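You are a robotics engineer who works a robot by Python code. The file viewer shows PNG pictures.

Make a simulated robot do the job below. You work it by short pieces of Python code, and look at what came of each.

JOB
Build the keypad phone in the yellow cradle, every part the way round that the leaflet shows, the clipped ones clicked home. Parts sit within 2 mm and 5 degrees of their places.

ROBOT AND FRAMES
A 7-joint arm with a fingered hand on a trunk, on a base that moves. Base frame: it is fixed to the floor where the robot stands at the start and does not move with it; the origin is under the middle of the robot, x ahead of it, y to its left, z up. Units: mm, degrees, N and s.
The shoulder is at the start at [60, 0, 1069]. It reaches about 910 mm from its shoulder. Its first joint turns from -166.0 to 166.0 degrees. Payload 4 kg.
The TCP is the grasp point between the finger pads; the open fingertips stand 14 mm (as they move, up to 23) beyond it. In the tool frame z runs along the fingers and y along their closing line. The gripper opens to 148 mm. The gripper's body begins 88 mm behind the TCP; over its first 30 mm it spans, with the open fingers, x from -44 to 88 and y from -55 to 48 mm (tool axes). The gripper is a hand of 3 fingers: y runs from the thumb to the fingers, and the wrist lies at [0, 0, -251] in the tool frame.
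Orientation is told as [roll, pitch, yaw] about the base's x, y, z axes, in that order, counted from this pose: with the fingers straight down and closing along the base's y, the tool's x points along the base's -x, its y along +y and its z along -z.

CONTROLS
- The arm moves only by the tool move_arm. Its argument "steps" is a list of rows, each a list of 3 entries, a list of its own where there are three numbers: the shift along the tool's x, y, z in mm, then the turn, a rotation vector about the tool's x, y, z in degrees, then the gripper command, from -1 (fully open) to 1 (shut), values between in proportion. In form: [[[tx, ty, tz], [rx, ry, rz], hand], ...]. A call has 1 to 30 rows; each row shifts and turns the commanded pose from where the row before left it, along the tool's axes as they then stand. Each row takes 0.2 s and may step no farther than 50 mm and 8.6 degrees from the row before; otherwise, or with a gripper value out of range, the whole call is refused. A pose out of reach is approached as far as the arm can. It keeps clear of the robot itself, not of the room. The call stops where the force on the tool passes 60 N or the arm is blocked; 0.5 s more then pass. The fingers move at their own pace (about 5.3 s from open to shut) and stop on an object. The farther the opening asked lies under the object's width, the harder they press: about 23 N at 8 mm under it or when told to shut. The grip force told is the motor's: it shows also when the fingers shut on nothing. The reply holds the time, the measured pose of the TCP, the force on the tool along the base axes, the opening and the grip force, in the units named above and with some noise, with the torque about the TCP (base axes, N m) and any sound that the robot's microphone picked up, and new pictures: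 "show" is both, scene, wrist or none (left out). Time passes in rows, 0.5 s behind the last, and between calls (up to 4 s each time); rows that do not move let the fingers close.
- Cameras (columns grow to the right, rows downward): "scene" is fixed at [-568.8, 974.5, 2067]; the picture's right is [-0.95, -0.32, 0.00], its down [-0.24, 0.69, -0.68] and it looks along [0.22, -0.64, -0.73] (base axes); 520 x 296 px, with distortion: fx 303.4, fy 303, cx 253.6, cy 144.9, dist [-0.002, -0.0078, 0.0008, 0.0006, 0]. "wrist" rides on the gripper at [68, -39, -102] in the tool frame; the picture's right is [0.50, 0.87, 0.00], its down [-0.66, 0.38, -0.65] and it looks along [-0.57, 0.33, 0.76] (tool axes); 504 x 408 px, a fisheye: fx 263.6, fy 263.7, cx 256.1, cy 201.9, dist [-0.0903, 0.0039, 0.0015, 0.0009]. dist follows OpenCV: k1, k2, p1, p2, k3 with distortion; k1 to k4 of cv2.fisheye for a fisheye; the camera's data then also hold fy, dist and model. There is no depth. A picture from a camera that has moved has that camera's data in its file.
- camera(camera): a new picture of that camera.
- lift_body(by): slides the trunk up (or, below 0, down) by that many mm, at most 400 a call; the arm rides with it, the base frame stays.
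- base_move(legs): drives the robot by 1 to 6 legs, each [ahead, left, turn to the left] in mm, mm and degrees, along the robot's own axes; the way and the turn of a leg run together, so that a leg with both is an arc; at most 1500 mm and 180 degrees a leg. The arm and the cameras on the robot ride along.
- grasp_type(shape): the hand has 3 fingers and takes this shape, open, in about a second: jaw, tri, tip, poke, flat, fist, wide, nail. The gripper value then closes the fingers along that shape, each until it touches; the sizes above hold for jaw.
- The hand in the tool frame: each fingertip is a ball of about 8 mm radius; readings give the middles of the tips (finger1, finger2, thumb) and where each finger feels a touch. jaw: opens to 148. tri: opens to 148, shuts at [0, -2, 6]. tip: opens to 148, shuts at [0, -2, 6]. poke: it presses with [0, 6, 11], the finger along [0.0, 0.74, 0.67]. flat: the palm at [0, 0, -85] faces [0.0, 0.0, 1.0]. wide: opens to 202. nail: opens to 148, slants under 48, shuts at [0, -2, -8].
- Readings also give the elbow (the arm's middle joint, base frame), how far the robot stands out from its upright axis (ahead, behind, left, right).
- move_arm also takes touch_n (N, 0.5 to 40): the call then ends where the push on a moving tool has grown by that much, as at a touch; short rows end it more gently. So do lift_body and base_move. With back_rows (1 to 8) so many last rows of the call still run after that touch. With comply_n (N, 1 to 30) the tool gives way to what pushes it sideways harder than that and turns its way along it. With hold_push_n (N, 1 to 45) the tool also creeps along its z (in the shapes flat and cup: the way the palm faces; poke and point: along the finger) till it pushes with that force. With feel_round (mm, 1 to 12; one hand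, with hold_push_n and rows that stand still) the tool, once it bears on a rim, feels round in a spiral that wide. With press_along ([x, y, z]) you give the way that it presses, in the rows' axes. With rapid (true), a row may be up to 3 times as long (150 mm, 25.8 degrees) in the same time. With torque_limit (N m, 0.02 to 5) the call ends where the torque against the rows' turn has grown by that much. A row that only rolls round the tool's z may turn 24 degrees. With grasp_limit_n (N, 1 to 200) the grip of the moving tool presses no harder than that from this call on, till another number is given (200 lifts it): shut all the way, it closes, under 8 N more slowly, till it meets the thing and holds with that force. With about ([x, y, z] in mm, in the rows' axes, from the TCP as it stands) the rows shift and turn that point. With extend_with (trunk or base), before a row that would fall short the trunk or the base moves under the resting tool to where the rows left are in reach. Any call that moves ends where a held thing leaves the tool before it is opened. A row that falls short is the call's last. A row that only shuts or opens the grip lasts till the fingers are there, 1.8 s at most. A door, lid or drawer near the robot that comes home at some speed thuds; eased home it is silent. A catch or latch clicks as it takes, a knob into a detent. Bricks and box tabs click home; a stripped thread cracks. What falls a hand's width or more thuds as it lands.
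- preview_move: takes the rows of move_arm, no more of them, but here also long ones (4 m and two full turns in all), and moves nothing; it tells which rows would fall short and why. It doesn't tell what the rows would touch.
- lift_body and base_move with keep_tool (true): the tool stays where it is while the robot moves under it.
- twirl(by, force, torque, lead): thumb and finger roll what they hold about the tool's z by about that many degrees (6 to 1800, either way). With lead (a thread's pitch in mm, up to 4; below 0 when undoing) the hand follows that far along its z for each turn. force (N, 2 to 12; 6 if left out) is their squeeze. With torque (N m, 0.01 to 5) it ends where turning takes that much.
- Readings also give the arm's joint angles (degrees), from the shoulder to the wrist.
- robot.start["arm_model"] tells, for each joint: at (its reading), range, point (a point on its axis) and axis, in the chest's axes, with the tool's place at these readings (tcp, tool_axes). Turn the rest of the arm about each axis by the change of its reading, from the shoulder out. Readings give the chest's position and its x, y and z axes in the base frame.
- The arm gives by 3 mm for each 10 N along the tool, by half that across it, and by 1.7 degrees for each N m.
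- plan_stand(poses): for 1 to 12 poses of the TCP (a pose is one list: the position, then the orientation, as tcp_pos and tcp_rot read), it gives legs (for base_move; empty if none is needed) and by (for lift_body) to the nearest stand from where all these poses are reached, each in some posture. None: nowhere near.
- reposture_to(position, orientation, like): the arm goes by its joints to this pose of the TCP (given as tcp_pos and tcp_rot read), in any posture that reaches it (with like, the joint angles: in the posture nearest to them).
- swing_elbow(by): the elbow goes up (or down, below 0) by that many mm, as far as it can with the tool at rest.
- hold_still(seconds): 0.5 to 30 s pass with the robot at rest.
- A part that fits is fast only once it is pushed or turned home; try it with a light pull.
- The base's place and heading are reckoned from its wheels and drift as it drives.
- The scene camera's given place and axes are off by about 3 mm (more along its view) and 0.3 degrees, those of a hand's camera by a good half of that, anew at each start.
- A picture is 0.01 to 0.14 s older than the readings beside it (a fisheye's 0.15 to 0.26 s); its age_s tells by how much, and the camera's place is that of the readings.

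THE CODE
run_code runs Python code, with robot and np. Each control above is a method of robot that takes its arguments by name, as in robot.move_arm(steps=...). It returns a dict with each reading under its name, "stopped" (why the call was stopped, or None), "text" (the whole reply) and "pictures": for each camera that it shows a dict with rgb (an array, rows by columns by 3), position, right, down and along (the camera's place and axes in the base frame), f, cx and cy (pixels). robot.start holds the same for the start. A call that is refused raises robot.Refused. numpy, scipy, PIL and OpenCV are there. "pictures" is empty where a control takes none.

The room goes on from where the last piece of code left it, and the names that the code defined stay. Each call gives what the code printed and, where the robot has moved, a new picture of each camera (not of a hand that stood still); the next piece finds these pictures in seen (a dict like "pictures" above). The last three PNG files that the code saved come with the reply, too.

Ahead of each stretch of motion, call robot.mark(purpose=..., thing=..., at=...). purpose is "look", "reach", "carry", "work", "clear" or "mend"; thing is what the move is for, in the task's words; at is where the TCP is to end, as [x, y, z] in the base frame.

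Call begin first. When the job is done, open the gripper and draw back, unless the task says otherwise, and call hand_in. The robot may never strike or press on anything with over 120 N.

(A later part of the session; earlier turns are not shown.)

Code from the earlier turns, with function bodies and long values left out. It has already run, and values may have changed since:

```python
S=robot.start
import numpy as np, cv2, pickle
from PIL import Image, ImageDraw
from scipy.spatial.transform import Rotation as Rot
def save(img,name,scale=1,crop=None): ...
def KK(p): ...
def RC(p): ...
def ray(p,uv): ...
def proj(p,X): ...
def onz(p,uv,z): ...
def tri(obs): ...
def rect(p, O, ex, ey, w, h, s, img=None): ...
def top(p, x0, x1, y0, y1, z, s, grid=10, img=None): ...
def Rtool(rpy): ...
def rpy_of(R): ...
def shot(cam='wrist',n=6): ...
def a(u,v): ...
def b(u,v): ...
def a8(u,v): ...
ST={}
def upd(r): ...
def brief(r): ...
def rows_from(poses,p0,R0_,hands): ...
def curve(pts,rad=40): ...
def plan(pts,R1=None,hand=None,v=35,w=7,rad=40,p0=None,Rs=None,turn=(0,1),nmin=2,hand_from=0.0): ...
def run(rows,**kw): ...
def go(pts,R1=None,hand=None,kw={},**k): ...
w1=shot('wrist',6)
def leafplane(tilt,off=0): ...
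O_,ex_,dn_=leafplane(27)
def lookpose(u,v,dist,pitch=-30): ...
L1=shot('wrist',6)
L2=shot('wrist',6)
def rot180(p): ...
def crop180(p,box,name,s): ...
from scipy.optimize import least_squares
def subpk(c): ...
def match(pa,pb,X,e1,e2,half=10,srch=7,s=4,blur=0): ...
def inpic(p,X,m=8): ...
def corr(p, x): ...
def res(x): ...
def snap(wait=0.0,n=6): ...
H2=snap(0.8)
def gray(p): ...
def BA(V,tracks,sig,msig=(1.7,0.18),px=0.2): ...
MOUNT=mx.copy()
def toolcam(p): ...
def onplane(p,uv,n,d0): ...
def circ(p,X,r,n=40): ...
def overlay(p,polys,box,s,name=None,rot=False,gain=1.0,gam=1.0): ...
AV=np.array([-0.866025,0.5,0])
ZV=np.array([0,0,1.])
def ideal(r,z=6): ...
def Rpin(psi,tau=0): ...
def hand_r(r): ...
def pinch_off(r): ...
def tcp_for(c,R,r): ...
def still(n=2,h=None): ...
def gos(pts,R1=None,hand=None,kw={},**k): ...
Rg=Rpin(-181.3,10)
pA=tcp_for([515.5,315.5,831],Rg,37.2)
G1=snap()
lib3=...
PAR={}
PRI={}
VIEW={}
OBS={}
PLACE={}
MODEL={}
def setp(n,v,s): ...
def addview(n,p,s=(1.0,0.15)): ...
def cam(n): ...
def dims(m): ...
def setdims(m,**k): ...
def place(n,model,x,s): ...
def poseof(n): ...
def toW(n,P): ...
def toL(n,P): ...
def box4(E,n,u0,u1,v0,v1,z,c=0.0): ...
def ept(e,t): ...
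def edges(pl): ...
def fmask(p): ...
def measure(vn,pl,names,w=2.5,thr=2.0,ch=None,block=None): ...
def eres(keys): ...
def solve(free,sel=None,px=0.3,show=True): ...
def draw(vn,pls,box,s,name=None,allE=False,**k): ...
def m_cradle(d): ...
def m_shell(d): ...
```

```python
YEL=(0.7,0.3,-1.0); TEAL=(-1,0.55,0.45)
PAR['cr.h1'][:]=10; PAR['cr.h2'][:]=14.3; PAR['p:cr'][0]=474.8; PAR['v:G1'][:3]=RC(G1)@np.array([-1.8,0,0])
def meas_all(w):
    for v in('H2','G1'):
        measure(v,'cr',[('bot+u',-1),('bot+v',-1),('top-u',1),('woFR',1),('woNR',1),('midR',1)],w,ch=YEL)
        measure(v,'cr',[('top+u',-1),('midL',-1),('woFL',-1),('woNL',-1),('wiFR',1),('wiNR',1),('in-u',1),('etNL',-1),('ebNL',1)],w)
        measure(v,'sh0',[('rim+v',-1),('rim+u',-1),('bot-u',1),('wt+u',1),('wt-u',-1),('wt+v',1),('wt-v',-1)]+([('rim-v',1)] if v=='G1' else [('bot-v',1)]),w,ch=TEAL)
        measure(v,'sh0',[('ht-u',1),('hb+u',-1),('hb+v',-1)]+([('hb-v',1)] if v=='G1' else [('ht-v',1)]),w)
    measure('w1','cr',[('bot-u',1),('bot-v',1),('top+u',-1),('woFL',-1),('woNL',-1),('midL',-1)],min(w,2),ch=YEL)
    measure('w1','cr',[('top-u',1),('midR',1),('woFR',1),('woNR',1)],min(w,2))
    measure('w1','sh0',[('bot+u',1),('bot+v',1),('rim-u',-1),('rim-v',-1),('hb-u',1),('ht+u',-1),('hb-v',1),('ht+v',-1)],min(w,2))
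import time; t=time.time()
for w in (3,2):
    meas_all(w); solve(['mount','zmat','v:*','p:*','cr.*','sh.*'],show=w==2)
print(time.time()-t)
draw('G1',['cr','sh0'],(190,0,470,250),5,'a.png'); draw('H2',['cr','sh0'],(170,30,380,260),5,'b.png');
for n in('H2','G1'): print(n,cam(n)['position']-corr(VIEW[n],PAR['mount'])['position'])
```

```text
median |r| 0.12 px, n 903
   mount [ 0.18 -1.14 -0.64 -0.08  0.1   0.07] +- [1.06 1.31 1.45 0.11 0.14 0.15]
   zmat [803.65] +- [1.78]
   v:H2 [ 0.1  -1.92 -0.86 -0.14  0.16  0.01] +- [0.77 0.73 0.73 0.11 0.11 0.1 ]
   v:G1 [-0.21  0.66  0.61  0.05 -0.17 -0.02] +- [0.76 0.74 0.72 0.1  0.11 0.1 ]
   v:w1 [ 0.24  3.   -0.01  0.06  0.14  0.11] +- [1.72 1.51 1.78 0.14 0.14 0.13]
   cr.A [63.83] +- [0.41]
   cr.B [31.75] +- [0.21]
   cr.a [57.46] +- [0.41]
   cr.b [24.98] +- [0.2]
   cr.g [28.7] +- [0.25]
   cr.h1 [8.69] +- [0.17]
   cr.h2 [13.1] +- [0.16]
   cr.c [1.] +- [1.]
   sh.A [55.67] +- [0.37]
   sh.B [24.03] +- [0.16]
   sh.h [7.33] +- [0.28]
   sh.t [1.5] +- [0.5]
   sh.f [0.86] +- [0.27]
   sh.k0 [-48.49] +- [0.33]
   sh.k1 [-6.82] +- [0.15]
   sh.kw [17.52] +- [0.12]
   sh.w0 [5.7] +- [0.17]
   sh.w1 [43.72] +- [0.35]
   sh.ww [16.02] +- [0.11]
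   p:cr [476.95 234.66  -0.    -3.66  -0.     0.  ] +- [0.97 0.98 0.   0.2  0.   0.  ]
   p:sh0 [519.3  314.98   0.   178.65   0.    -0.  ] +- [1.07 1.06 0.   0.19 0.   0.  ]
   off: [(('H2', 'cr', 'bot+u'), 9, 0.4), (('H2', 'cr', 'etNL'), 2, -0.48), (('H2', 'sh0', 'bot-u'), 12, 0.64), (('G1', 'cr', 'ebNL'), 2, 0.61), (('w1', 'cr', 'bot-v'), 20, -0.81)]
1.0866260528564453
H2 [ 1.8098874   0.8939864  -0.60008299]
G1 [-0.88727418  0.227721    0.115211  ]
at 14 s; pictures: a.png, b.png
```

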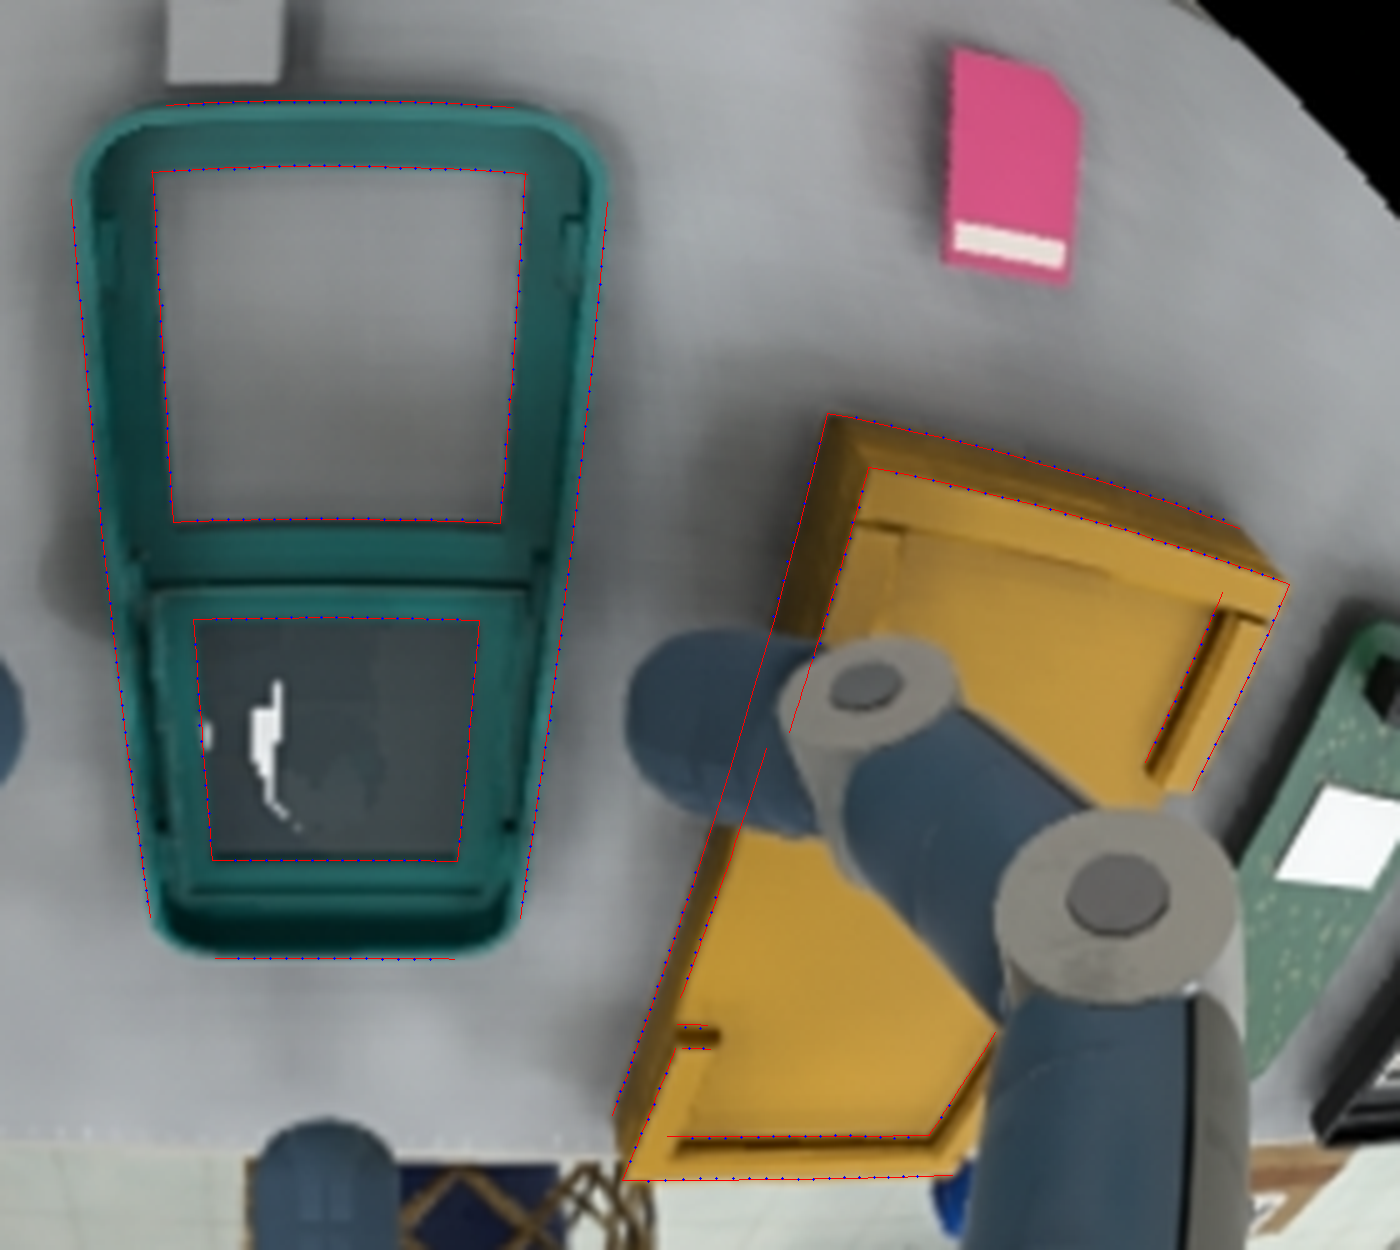

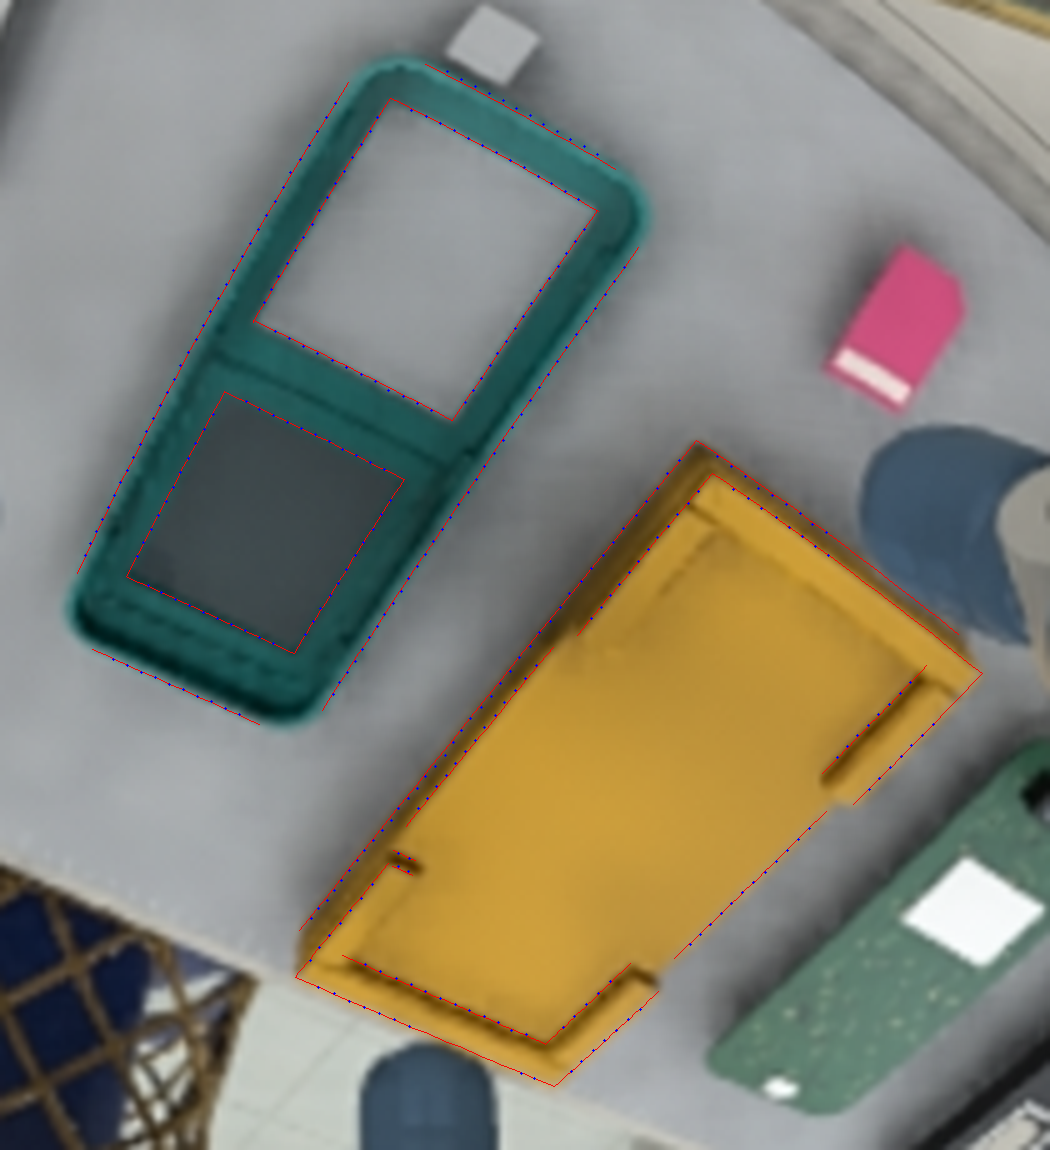

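```python
lib4=r'''
TC0=dict(position=np.array([68,-39.26,-101.8]),right=np.array([0.5,0.866,0]),down=np.array([-0.6558,0.3786,-0.6534]),along=np.array([-0.5659,0.3267,0.757]))
def tool_of(vn):
    c=cam(vn); t=corr(TC0,PAR['mount']); R=RC(c).T@RC(t); return c['position']-R@t['position'],R
LOG=[]
def run(rows,**kw):
    old=ST['r']; r=robot.move_arm(steps=rows,**kw); ST['r']=r; ST['h']=rows[-1][2]
    p,R=ST['p'].copy(),ST['R'].copy()
    for t,w,h in rows: p=p+R@np.array(t); R=R@Rot.from_rotvec(w,degrees=True).as_matrix()
    d=np.array(r['tcp_pos'])-np.array(old['tcp_pos'])
    if r['stopped'] or any(k in kw for k in('hold_push_n','comply_n')) or np.linalg.norm(ST['p']+d-p)>5:
        p=ST['p']+d; R=Rtool(r['tcp_rot'])@Rtool(old['tcp_rot']).T@ST['R']; print('(pose from readings)')
    ST['p'],ST['R']=p,R; LOG.append((rows,kw,{k:v for k,v in r.items() if k!='pictures'},p,R))
    brief(r); print('est',p.round(2),rpy_of(R).round(2),'reading-est',(np.array(r['tcp_pos'])-p).round(2)); return r
def snap(name,wait=0.0,n=8,s=(0.6,0.15)):
    if wait: ST['r']=robot.hold_still(seconds=wait); brief(ST['r'])
    p=shot('wrist',n); del p['all'],p['r']; p['given']={k:p[k] for k in('position','right','down','along')}
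    p['tcp']=ST['p'].copy(); p['R']=ST['R'].copy(); p['tips']=np.array(ST['r']['fingertips']); p['read']=(ST['r']['tcp_pos'],ST['r']['tcp_rot'])
    p['position']=ST['p']+ST['R']@TC0['position']
    for k in('right','down','along'): p[k]=ST['R']@TC0[k]
    addview(name,p,s); print('given-est cam',(p['given']['position']-p['position']).round(2)); return p
def anchor(vn):
    p,R=tool_of(vn); print('anchor shift',(p-ST['p']).round(2),Rot.from_matrix(R@ST['R'].T).as_rotvec(degrees=True).round(2)); ST['p'],ST['R']=p,R
def zrows(dzs,R=None,h=None):
    R=ST['R'] if R is None else R
    return [[(R.T@np.array([0,0,dz],float)).tolist(),[0,0,0],float(ST['h'] if h is None else h)] for dz in dzs]
'''
open('lib4.py','w').write(lib4); exec(lib4)
PRI['mount']=(np.array([.5,0,0,0,.05,0]),np.array([.2,1.7,1.7,.18,.1,.18]))
PRI['sh.A']=(np.array([56.]),np.array([.3]))
solve(['mount','zmat','v:*','p:*','cr.*','sh.*'],show=False); MOUNT=PAR['mount']; print(PAR['mount'],PAR['zmat'],PAR['p:sh0'],PAR['p:cr'])
anchor('G1')
zm=PAR['zmat'][0]
Rg=Rpin(PAR['p:sh0'][3],10)
pB=tcp_for(toW('sh0',[4,0,8+5.5]),Rg,37.5); print(ST['p'],pB)
rows=plan([pB],Rg,v=7)+zrows([-1]*9,Rg)+zrows([1.0,0],Rg)
r=run(rows,touch_n=2,back_rows=2)
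G2=snap('G2',s=(1.5,.2))
```

```text
[ 0.48303794 -1.34837199 -1.01000555 -0.08328346  0.07437977  0.07848422] [803.28311481] [519.52027379 314.89763867   0.0000008  178.62577597   0.00000098  -0.00000123] [477.03728464 234.37980286  -0.00000074  -3.68461182  -0.0000123    0.00000589]
anchor shift [0.6  2.   0.35] [0.15 0.03 0.04]
[499.10106815 316.49856197 841.24541539] [498.10318537 315.41141629 825.94786426]
stopped=None; time_s=17.4; tcp_pos=[497.8, 314.7, 822.4]; tcp_rot=[5.1, -8.9, 148.5]; wrist_force=[-0.5, -0.3, -0.3]; wrist_torque=[-0.01, -0.01, 0.01]; width=68.3; grip_force=0.0; shape=jaw; fingertips=[[37.3, 20.7, 6.0], [-36.5, 20.6, 6.6], [-0.2, -41.8, 6.3]]; joint angles=[-53.4, 73.7, -74.9, 98.8, 69.0, 81.2, 81.3]; joints allow a turn about the tool's z of=[90.0, -350.0]; a touch in row 10; it went on from row 14=
est [498.1  315.41 817.95] [  5.04  -8.65 148.24] reading-est [-0.3  -0.71  4.45]
given-est cam [ 1.02 -0.53  5.23]
at 17 s; pictures: scene, wrist
```

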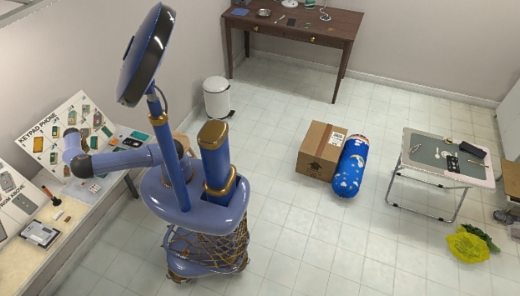

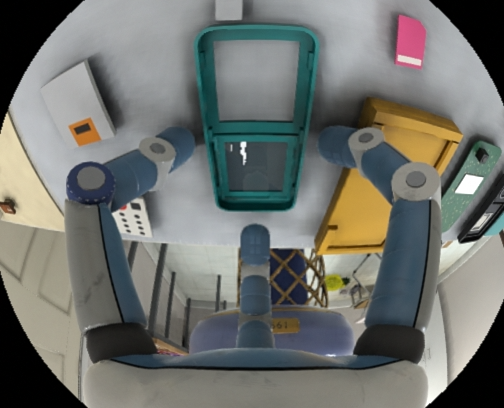

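```python
lib4=lib4.replace("if r['stopped'] or any","if r['stopped'] or 'a touch in' in r['text'] or any").replace("LOG=[]\n","")
open('lib4.py','w').write(lib4); exec(lib4)
ST['p'][2]=822.75
G2=snap('G2',s=(1.0,.3))
def meas_G(v,w):
    measure(v,'cr',[('bot+u',-1),('bot+v',-1),('top-u',1),('woFR',1),('woNR',1),('midR',1)],w,ch=YEL)
    measure(v,'cr',[('top+u',-1),('midL',-1),('woFL',-1),('woNL',-1),('wiFR',1),('wiNR',1),('in-u',1)],w)
def meas_sh(v,pl,w):
    measure(v,pl,[('rim+v',-1),('rim+u',-1),('bot-u',1),('wt+u',1),('wt-u',-1),('wt+v',1),('wt-v',-1),('rim-v',1)],w,ch=TEAL)
    measure(v,pl,[('ht-u',1),('hb+u',-1),('hb+v',-1),('hb-v',1)],w)
for w in(4,2):
    meas_G('G2',w); meas_sh('G2','sh0',w); solve(['v:G2'],lambda k:k[0]=='G2',show=w==2)
anchor('G2')
print('tips in shell frame',toL('sh0',ST['p']+G2['tips']@ST['R'].T).round(2))
```

```text
given-est cam [ 1.02 -0.53  0.43]
median |r| 0.14 px, n 457
   v:G2 [ 0.21 -0.28 -0.28 -0.2  -0.16 -0.48] +- [0.11 0.11 0.06 0.04 0.04 0.03]
   off: [(('G2', 'cr', 'bot+u'), 27, -0.52), (('G2', 'cr', 'woFL'), 5, 0.37), (('G2', 'sh0', 'bot-u'), 25, -0.5)]
anchor shift [0.1  0.2  0.31] [0.48 0.19 0.18]
tips in shell frame [[  0.68  36.23   9.68]
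 [ 63.75  -0.47  20.71]
 [  2.16 -36.64  10.2 ]]
at 17 s; pictures: none, as the robot has not moved
```

```python
r=run(zrows([-0.5],h=hand_r(34.5))+still(4,hand_r(34.5)),grasp_limit_n=8)
G3=snap('G3',s=(1.0,.3))
place('sh1','sh',PAR['p:sh0'],[3,3,2,3,3,3])
for w in(4,2):
    meas_G('G3',w); meas_sh('G3','sh1',w); solve(['v:G3','p:sh1'],lambda k:k[0]=='G3',show=w==2)
print(PAR['p:sh0'].round(2))
anchor('G3')
print('tips in shell frame',toL('sh1',ST['p']+G3['tips']@ST['R'].T).round(2))
overlay(G3,[],(130,10,380,250),5,'a.png');
```

```text
stopped=None; time_s=19.6; tcp_pos=[498.5, 313.8, 824.0]; tcp_rot=[5.0, -8.8, 148.5]; wrist_force=[-0.3, -0.8, 1.4]; mean force=[0.39, -0.5, 2.79]; wrist_torque=[0.01, -0.04, 0.01]; width=49.5; grip_force=0.8; shape=jaw; fingertips=[[27.5, 15.9, 5.5], [-28.3, 15.2, 5.7], [0.2, -31.8, 5.1]]; touch=[[26.3, 13.1, 11.4], None, [2.9, -29.3, 11.4]]; joint angles=[-53.5, 73.5, -75.0, 98.9, 69.0, 81.2, 81.3]; joints allow a turn about the tool's z of=[90.0, -350.0]
est [498.2  315.61 822.56] [  4.73  -9.06 148.47] reading-est [ 0.3  -1.81  1.44]
given-est cam [ 0.23 -0.8   3.16]
median |r| 0.15 px, n 412
   v:G3 [-0.06  0.71 -0.52 -0.05  0.23  0.33] +- [0.19 0.36 0.22 0.08 0.08 0.11]
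   p:sh1 [518.28 314.79  -1.37 178.05  -0.14   0.19] +- [0.13 0.15 0.32 0.08 0.12 0.29]
   off: [(('G3', 'sh1', 'bot-u'), 24, -0.36)]
[519.52 314.9    0.   178.63   0.    -0.  ]
anchor shift [-0.12 -0.5   0.96] [-0.4   0.06 -0.03]
tips in shell frame [[  5.25  27.74  13.23]
 [ 52.87  -0.13  21.58]
 [  5.67 -27.22  13.84]]
at 20 s; pictures: scene, wrist, a.png
```

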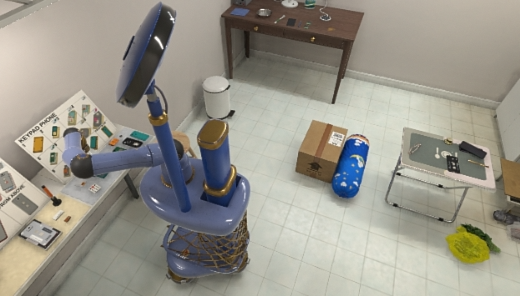

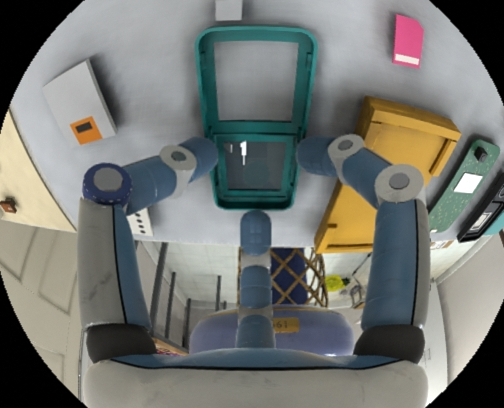

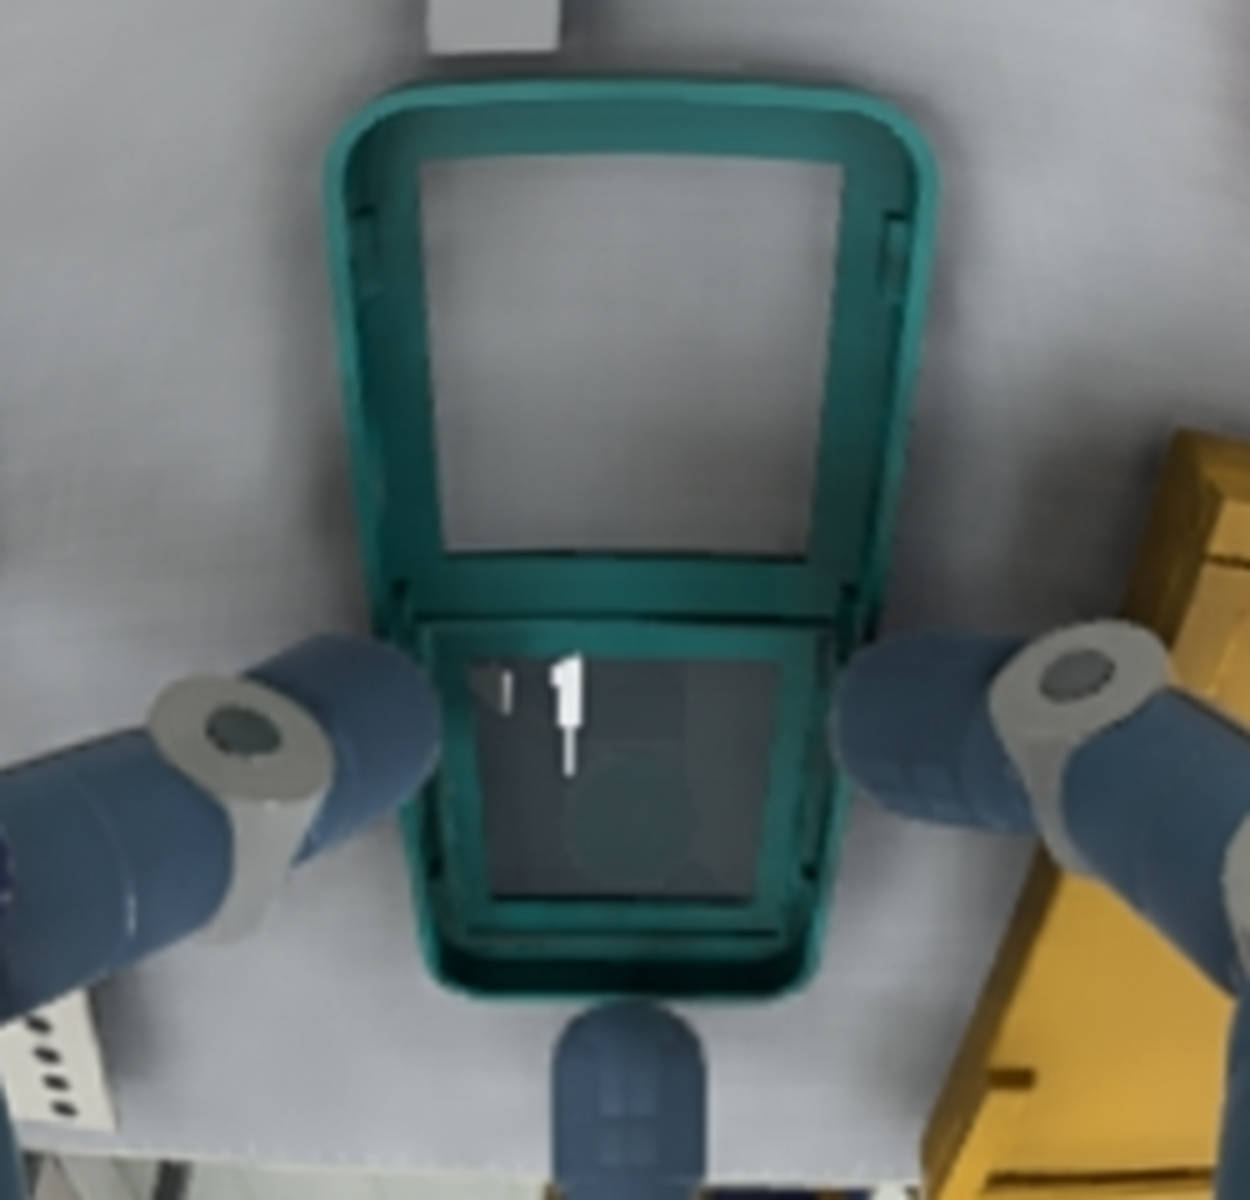

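```python
print(LOG[-1][2]['text'])
G4=snap('G4',wait=0.6,s=(2.0,.3))
print(ST['r']['text'])
for w in(4,2):
    meas_G('G4',w); meas_sh('G4','sh1',w); solve(['v:G4','p:sh1'],lambda k:k[0]=='G4',show=w==2)
anchor('G4')
print('tips in shell frame',toL('sh1',ST['p']+G4['tips']@ST['R'].T).round(2))
for v in('G1','G2','G3','G4'): print(v,tool_of(v)[0].round(2),rpy_of(tool_of(v)[1]).round(2),VIEW[v].get('read'),(VIEW[v].get('given',VIEW[v])['position']-cam(v)['position']).round(2))
```

```text
time_s: 19.6
tcp_pos: [498.5, 313.8, 824.0]
tcp_rot: [5.0, -8.8, 148.5]
wrist_force: [-0.3, -0.8, 1.4]
mean force: [0.39, -0.5, 2.79]
wrist_torque: [0.01, -0.04, 0.01]
width: 49.5
grip_force: 0.8
shape: jaw
fingertips: [[27.5, 15.9, 5.5], [-28.3, 15.2, 5.7], [0.2, -31.8, 5.1]]
touch: [[26.3, 13.1, 11.4], -, [2.9, -29.3, 11.4]]
joint angles: [-53.5, 73.5, -75.0, 98.9, 69.0, 81.2, 81.3]
elbow: [284.2, 494.2, 1155.2]
joints allow a turn about the tool's z of: [90.0, -350.0]
trunk travel left (down, up): [-505.0, 85.0]
robot x, y, heading: [-0.0, 252.5, -0.2]
stands out: [624.0, 285.0, 342.0, 296.0]
chest position: [1.0, 251.7, 1069.2]
chest axes: [[1.0, -0.0037, 0.0001], [0.0037, 1.0, -0.0001], [-0.0001, 0.0001, 1.0]]
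stopped=None; time_s=20.1; tcp_pos=[498.5, 313.8, 823.7]; tcp_rot=[5.0, -8.8, 148.5]; wrist_force=[-1.1, 0.2, 2.3]; mean force=[-0.56, -0.21, 2.78]; wrist_torque=[-0.04, -0.07, 0.02]; width=52.1; grip_force=0.3; shape=jaw; fingertips=[[27.2, 17.2, 4.6], [-28.5, 17.2, 4.9], [-0.3, -33.4, 5.8]]; touch=[[26.2, 13.1, 11.6], None, [3.1, -30.1, 10.6]]; joint angles=[-53.5, 73.6, -75.0, 98.8, 69.0, 81.2, 81.3]
given-est cam [ 0.26 -0.66  1.88]
time_s: 20.1
tcp_pos: [498.5, 313.8, 823.7]
tcp_rot: [5.0, -8.8, 148.5]
wrist_force: [-1.1, 0.2, 2.3]
mean force: [-0.56, -0.21, 2.78]
wrist_torque: [-0.04, -0.07, 0.02]
width: 52.1
grip_force: 0.3
shape: jaw
fingertips: [[27.2, 17.2, 4.6], [-28.5, 17.2, 4.9], [-0.3, -33.4, 5.8]]
touch: [[26.2, 13.1, 11.6], -, [3.1, -30.1, 10.6]]
joint angles: [-53.5, 73.6, -75.0, 98.8, 69.0, 81.2, 81.3]
elbow: [284.2, 494.2, 1155.2]
trunk travel left (down, up): [-505.0, 85.0]
robot x, y, heading: [-0.0, 252.5, -0.2]
stands out: [624.0, 285.0, 342.0, 296.0]
chest position: [1.1, 251.7, 1069.2]
chest axes: [[1.0, -0.0037, 0.0001], [0.0037, 1.0, -0.0001], [-0.0001, 0.0001, 1.0]]
median |r| 0.14 px, n 421
   p:sh1 [518.25 314.78  -1.36 178.09  -0.24   0.27] +- [0.13 0.15 0.33 0.08 0.12 0.3 ]
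   v:G4 [-0.33 -0.36  0.63 -0.07  0.05 -0.01] +- [0.19 0.38 0.23 0.08 0.08 0.11]
   off: []
anchor shift [-0.37  0.23 -0.55] [-0.02  0.07  0.04]
tips in shell frame [[  6.36  28.5   13.66]
 [ 54.25   1.3   21.96]
 [  5.84 -29.09  12.53]]
G1 [499.1  316.5  841.25] [  4.79  -8.4  148.46] None [-0.8   0.12  0.38]
G2 [498.2  315.61 823.06] [  4.73  -9.06 148.47] ([497.8, 314.7, 822.4], [5.1, -8.9, 148.5]) [-1.    0.21  0.88]
G3 [498.08 315.11 823.52] [  5.1   -8.9  148.38] ([498.5, 313.8, 824.0], [5.0, -8.8, 148.5]) [-1.36 -0.34  2.7 ]
G4 [497.71 315.34 822.97] [  5.16  -8.95 148.41] ([498.5, 313.8, 823.7], [5.0, -8.8, 148.5]) [-1.1  -0.48  2.97]
at 20 s; pictures: scene, wrist
```

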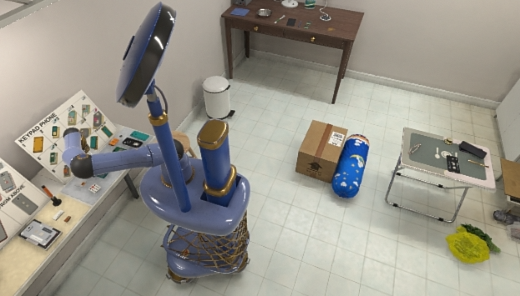

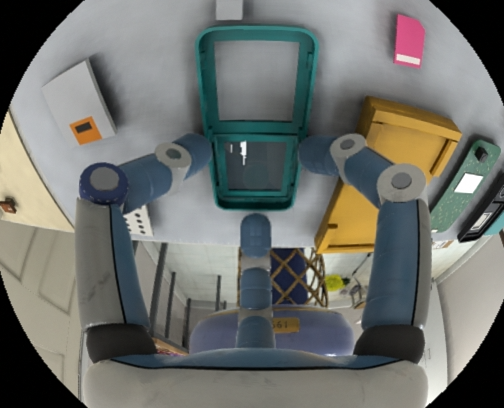

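```python
robot.mark(purpose='mend',thing='front shell',at=[498,315,820])
h=hand_r(40)
r=run(still(3,h)+zrows([-1.0],h=h)+still(1,h))
r=run(still(6,h),hold_push_n=2)
G5=snap('G5',s=(2.0,.3))
PRI['p:sh1']=(PAR['p:sh0'].copy(),np.array([3,3,.001,3,.001,.001]))
for w in(4,2):
    meas_G('G5',w); meas_sh('G5','sh1',w); solve(['v:G5','p:sh1'],lambda k:k[0]=='G5',show=w==2)
anchor('G5')
print('tips in shell frame',toL('sh1',ST['p']+G5['tips']@ST['R'].T).round(2))
```

```text
stopped=None; time_s=21.9; tcp_pos=[497.6, 313.8, 822.7]; tcp_rot=[5.1, -8.8, 148.5]; wrist_force=[0.0, -0.3, 0.2]; wrist_torque=[-0.05, -0.04, 0.0]; width=63.0; grip_force=0.0; shape=jaw; fingertips=[[35.3, 19.8, 6.1], [-35.0, 19.3, 5.9], [0.0, -40.3, 5.8]]; touch=[[37.2, 14.9, 15.0], None, None]; joint angles=[-53.5, 73.7, -74.8, 99.0, 69.1, 81.0, 81.2]; joints allow a turn about the tool's z of=[90.0, -350.0]
est [497.71 315.34 821.97] [  5.16  -8.95 148.41] reading-est [-0.11 -1.54  0.73]
(pose from readings)
stopped=None; time_s=23.6; tcp_pos=[497.8, 314.0, 822.4]; tcp_rot=[5.1, -8.8, 148.5]; wrist_force=[0.1, -0.1, 1.3]; mean force=[0.62, -0.1, 1.63]; wrist_torque=[-0.01, 0.0, -0.02]; width=63.0; grip_force=0.0; shape=jaw; fingertips=[[33.6, 20.1, 6.2], [-35.0, 19.3, 5.9], [0.0, -40.3, 5.8]]; touch=[[37.4, 15.8, 14.8], None, None]; joint angles=[-53.5, 73.7, -74.8, 98.9, 69.1, 81.0, 81.3]; joints allow a turn about the tool's z of=[90.0, -350.0]
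est [497.91 315.54 821.67] [  5.16  -8.95 148.41] reading-est [-0.11 -1.54  0.73]
given-est cam [-0.88 -0.69  1.05]
median |r| 0.16 px, n 454
   p:sh1 [518.66 315.27  -0.   178.16   0.    -0.  ] +- [0.1  0.08 0.   0.08 0.   0.  ]
   v:G5 [ 0.53  0.97 -0.08  0.2  -0.21 -0.39] +- [0.2  0.17 0.09 0.05 0.07 0.05]
   off: [(('G5', 'sh1', 'rim+u'), 15, 0.47), (('G5', 'sh1', 'bot-u'), 25, -0.46)]
anchor shift [-0.25 -0.03  0.48] [ 0.43 -0.21  0.08]
tips in shell frame [[  2.9   34.32   9.13]
 [ 61.38   0.17  20.09]
 [  2.63 -34.79   9.91]]
at 24 s; pictures: scene, wrist
```

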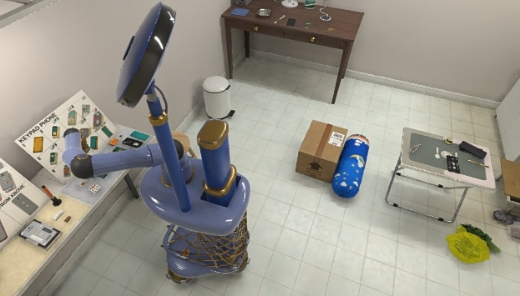

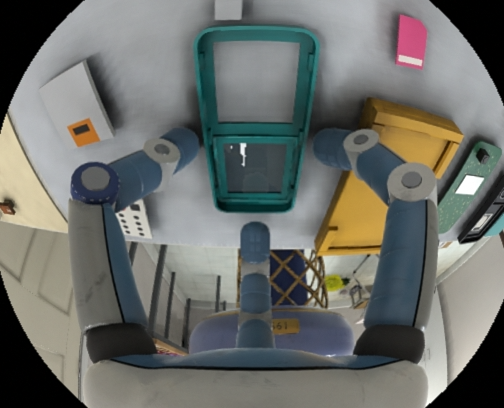

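```python
def tipcrop(p,i,s=12):
    t=toolcam(p); c=np.array(p['tips'][i]); u=proj(t,c).round().astype(int); b=(u[0]-32,u[1]-28,u[0]+32,u[1]+36)
    return overlay(t,[circ(t,c,8)],b,7,gain=1.5)
G1['tips']=np.array([[35.7, 21.4, 6.0], [-36.5, 20.6, 6.6], [-0.2, -41.8, 6.3]]); H2['tips']=np.array([[47.6, 27.9, 6.0], [-48.4, 28.9, 5.8], [0.1, -56.0, 5.6]]); L2['tips']=np.array(S['fingertips'])
save(np.vstack([np.hstack([tipcrop(p,i) for i in (2,1,0)]) for p in (L2,H2,G1)]),'a.png')
```

```text
at 24 s; pictures: a.png
```

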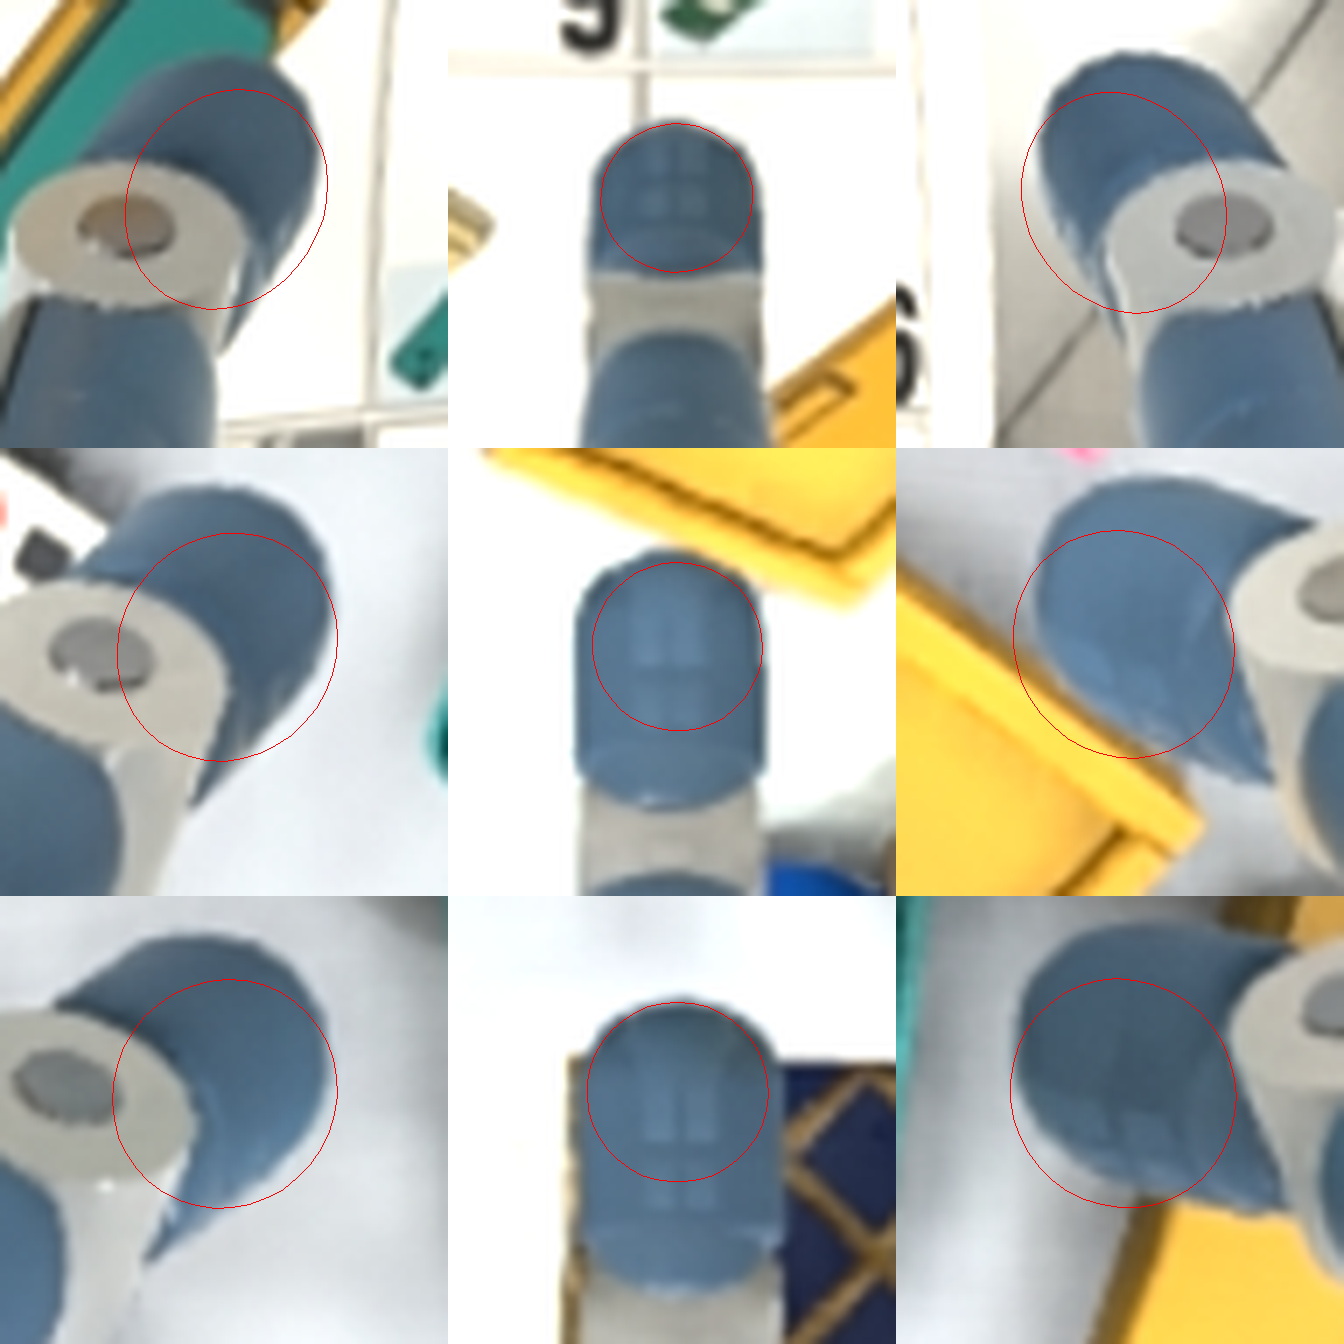

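```python
Rg=Rpin(PAR['p:sh1'][3],10)
c=ST['p']+ST['R']@pinch_off(37)
pB=tcp_for(c+[0,0,-0.3],Rg,37)
h=hand_r(35.2)
rows=rows_from([(pB,Rg)],ST['p'],ST['R'],[h])+still(5,h)
print(np.round(rows[0][0],2),np.round(rows[0][1],2))
r=run(rows,grasp_limit_n=3.5)
G6=snap('G6',s=(1.0,.3))
for w in(4,2):
    meas_G('G6',w); meas_sh('G6','sh1',w); solve(['v:G6','p:sh1'],lambda k:k[0]=='G6',show=w==2)
anchor('G6')
print('tips in shell frame',toL('sh1',ST['p']+G6['tips']@ST['R'].T).round(2))
```

```text
[-0.11 -0.28  0.34] [-0.23  0.29  0.81]
stopped=None; time_s=25.2; tcp_pos=[497.4, 314.8, 821.5]; tcp_rot=[5.2, -8.6, 147.3]; wrist_force=[0.2, 0.7, 1.2]; mean force=[0.11, 0.48, 1.44]; wrist_torque=[0.04, -0.04, -0.01]; width=53.6; grip_force=0.0; shape=jaw; fingertips=[[30.2, 18.9, 4.9], [-29.3, 15.8, 5.5], [0.4, -35.4, 5.7]]; touch=[[27.8, 11.9, 8.0], None, [4.1, -33.0, 11.1]]; joint angles=[-53.7, 73.8, -74.9, 99.1, 69.2, 80.8, 82.4]; joints allow a turn about the tool's z of=[90.0, -350.0]
est [497.64 315.81 821.81] [  5.04  -8.65 147.78] reading-est [-0.24 -1.01 -0.31]
given-est cam [-0.5  -1.07  0.37]
median |r| 0.14 px, n 424
   p:sh1 [517.36 314.75  -0.   177.64   0.    -0.  ] +- [0.1  0.07 0.   0.07 0.   0.  ]
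   v:G6 [ 0.36  0.04  0.28  0.13 -0.12  0.15] +- [0.18 0.16 0.09 0.05 0.06 0.05]
   off: [(('G6', 'cr', 'bot+u'), 28, -0.35), (('G6', 'sh1', 'bot-u'), 25, -0.5)]
anchor shift [-0.05 -0.11 -0.36] [-0.04 -0.13 -0.19]
tips in shell frame [[  3.99  31.24  10.5 ]
 [ 53.52  -0.91  18.45]
 [  3.17 -30.69   9.44]]
at 25 s; pictures: scene, wrist
```

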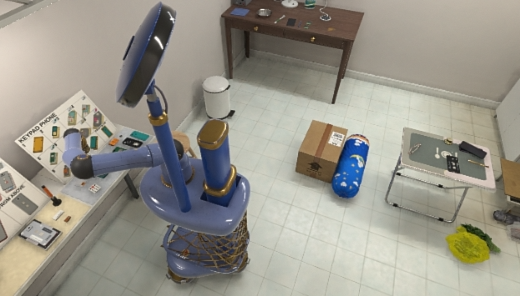

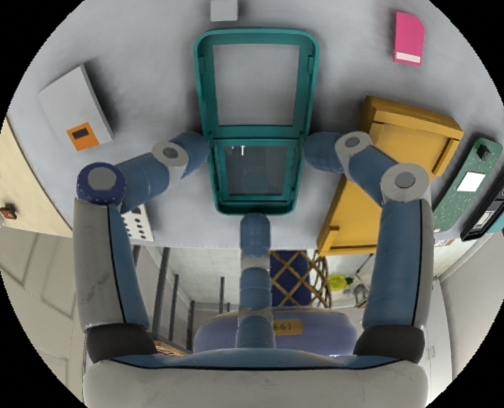

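```python
robot.mark(purpose='carry',thing='front shell',at=[498,233,831])
r=run(zrows([1.5,2.5,2])+still(2))
G7=snap('G7',s=(0.7,.3))
place('sh2','sh',PAR['p:sh1']+[0,0,5.5,0,0,0],[3,3,5,3,5,3])
for w in(5,3,2):
    meas_G('G7',min(w,3)); meas_sh('G7','sh2',w); solve(['v:G7','p:sh2'],lambda k:k[0]=='G7',show=w==2)
anchor('G7')
print('tips in shell frame',toL('sh2',ST['p']+G7['tips']@ST['R'].T).round(2))
draw('G7',['sh2','cr'],(130,10,480,260),4,'a.png');
```

```text
(pose from readings)
stopped=stopped in row 5: the held thing left the tool; the commanded pose is now the measured one; time_s=26.3; tcp_pos=[498.1, 314.4, 828.0]; tcp_rot=[5.3, -8.7, 147.4]; wrist_force=[0.1, 0.3, 0.7]; mean force=[0.13, -0.18, 0.09]; wrist_torque=[-0.02, 0.01, 0.02]; width=54.3; grip_force=0.1; shape=jaw; fingertips=[[30.9, 16.8, 5.7], [-30.9, 16.6, 6.3], [0.4, -35.4, 5.7]]; joint angles=[-53.9, 73.2, -75.4, 99.0, 68.5, 81.3, 82.6]; joints allow a turn about the tool's z of=[90.0, -350.0]; stopped in row 5=the held thing left the tool; the commanded pose is now the measured one
est [498.29 315.3  827.95] [  5.11  -8.62 147.7 ] reading-est [-0.19 -0.9   0.05]
given-est cam [-0.26 -0.26  0.74]
median |r| 0.15 px, n 417
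   v:G7 [-0.38 -0.3   1.2  -0.06 -0.05  0.27] +- [0.19 0.36 0.21 0.08 0.08 0.11]
   p:sh2 [517.3  313.77  -0.73 178.33  -0.08  -0.24] +- [0.12 0.14 0.31 0.08 0.12 0.32]
   off: []
anchor shift [-0.83  0.5  -0.88] [-0.18  0.07 -0.21]
tips in shell frame [[  3.06  28.65  15.94]
 [ 55.53  -2.91  24.36]
 [  2.9  -31.8   15.48]]
at 26 s; pictures: scene, wrist, a.png
```

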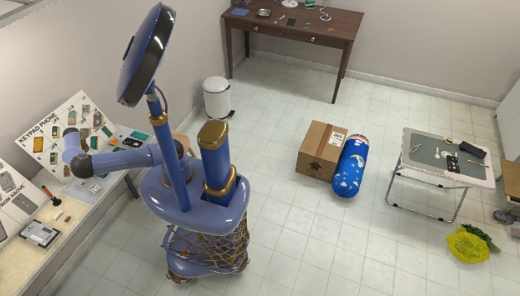

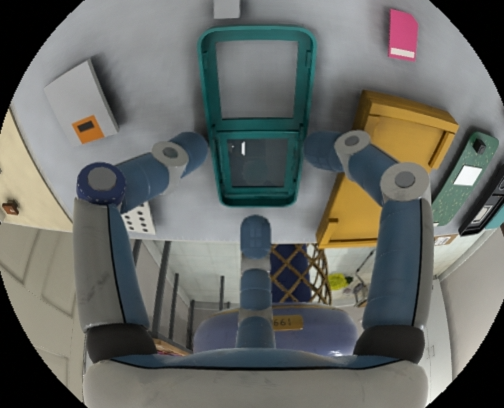

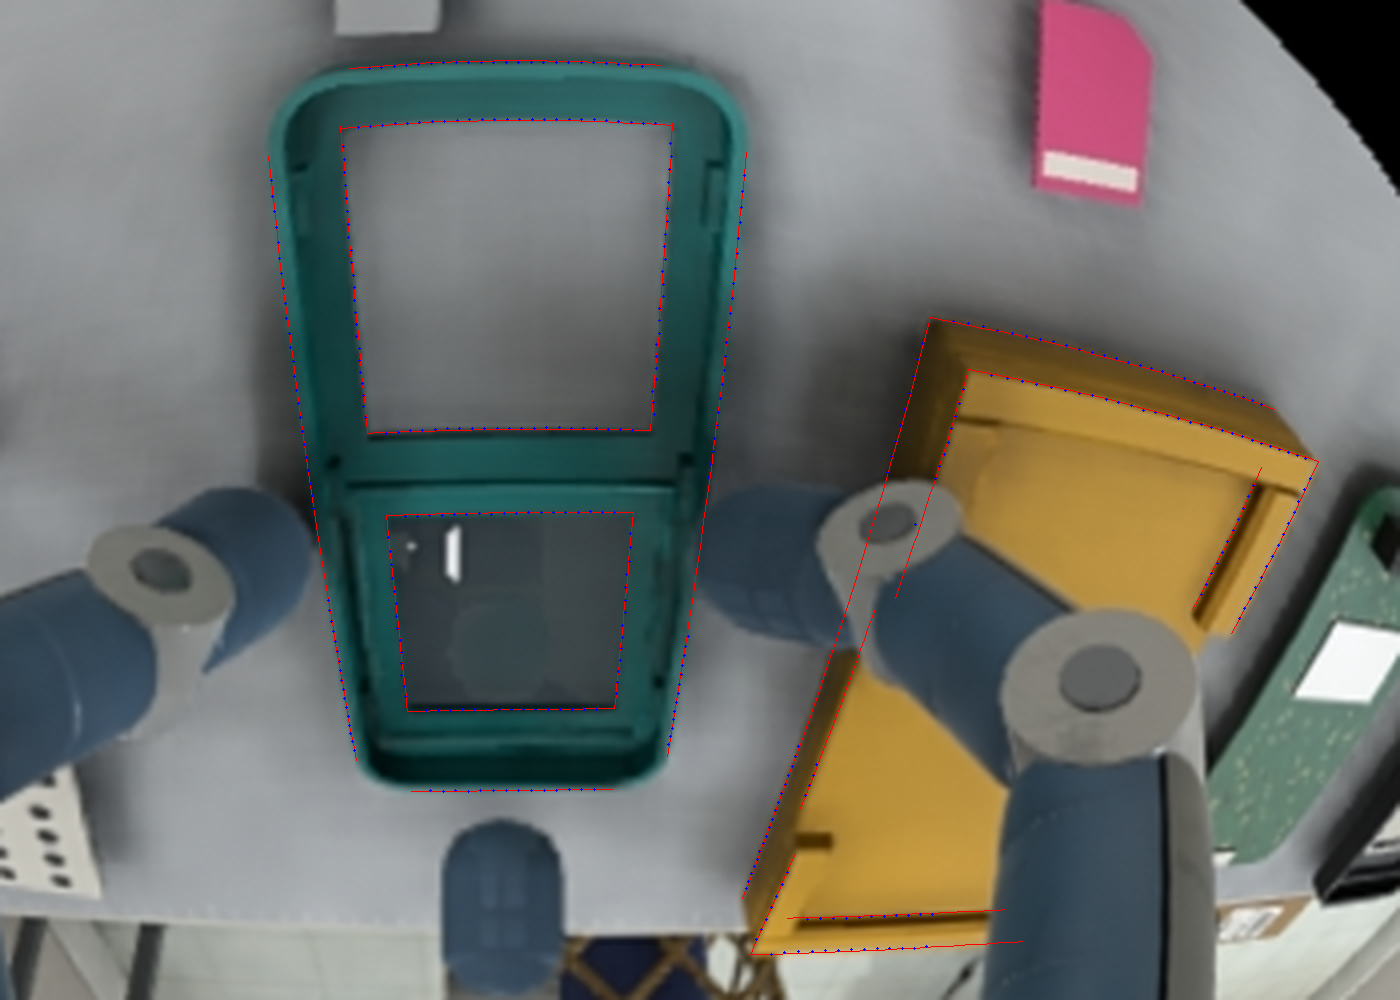

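```python
PRI['p:sh2']=(PAR['p:sh1'].copy(),np.array([3,3,.001,3,.001,.001])); solve(['v:G7','p:sh2'],lambda k:k[0]=='G7'); anchor('G7')
robot.mark(purpose='mend',thing='front shell',at=[498,315,815])
r=run(zrows([6,9,5],h=-1))
ST['r']=robot.grasp_type(shape='nail'); brief(ST['r']); ST['h']=-1
r=run(zrows([-0.5]*16,h=hand_r(42))+still(2,hand_r(42)),grasp_limit_n=200)
G8=snap('G8',s=(0.7,.3))
```

```text
median |r| 0.16 px, n 417
   v:G7 [-0.29  0.41  0.71  0.05 -0.16  0.04] +- [0.18 0.18 0.09 0.05 0.06 0.05]
   p:sh2 [517.49 314.07  -0.   178.41   0.    -0.  ] +- [0.1  0.07 0.   0.07 0.   0.  ]
   off: [(('G7', 'cr', 'bot+u'), 27, -0.36), (('G7', 'sh2', 'bot-u'), 23, -0.39)]
anchor shift [0.11 0.18 0.67] [ 0.24 -0.12  0.06]
stopped=None; time_s=27.4; tcp_pos=[498.3, 314.2, 847.3]; tcp_rot=[5.3, -8.6, 147.4]; wrist_force=[0.7, -0.4, -0.5]; wrist_torque=[0.02, 0.02, -0.01]; width=123.7; grip_force=0.0; shape=jaw; fingertips=[[65.5, 37.6, 5.8], [-65.5, 38.3, 6.7], [-0.3, -73.1, 6.2]]; joint angles=[-54.3, 71.3, -76.8, 98.9, 66.4, 82.5, 83.1]; joints allow a turn about the tool's z of=[90.0, -350.0]
est [497.58 315.98 847.74] [  5.02  -8.61 147.56] reading-est [ 0.72 -1.78 -0.44]
stopped=None; time_s=28.3; tcp_pos=[498.3, 314.2, 847.0]; tcp_rot=[5.3, -8.7, 147.4]; wrist_force=[-0.5, 0.5, 0.0]; wrist_torque=[-0.01, 0.0, 0.0]; width=146.3; grip_force=0.0; shape=nail; fingertips=[[71.4, 40.8, 5.3], [-71.2, 39.8, 5.4], [0.3, -82.7, 5.6]]; joint angles=[-54.3, 71.3, -76.8, 98.9, 66.4, 82.5, 83.1]
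stopped=None; time_s=33.7; tcp_pos=[497.3, 314.8, 839.8]; tcp_rot=[5.3, -8.7, 147.4]; wrist_force=[-0.6, 0.7, 0.3]; mean force=[-0.02, 0.07, -0.13]; wrist_torque=[0.01, 0.03, 0.03]; width=67.4; grip_force=0.0; shape=nail; fingertips=[[35.5, 19.7, 2.8], [-34.9, 21.6, 3.0], [-0.5, -42.2, 3.0]]; joint angles=[-54.1, 71.7, -76.0, 99.0, 67.0, 81.8, 83.0]; joints allow a turn about the tool's z of=[90.0, -350.0]
est [497.58 315.98 839.74] [  5.02  -8.61 147.56] reading-est [-0.28 -1.18  0.06]
given-est cam [ 0.24 -0.07  1.17]
at 34 s; pictures: scene, wrist
```

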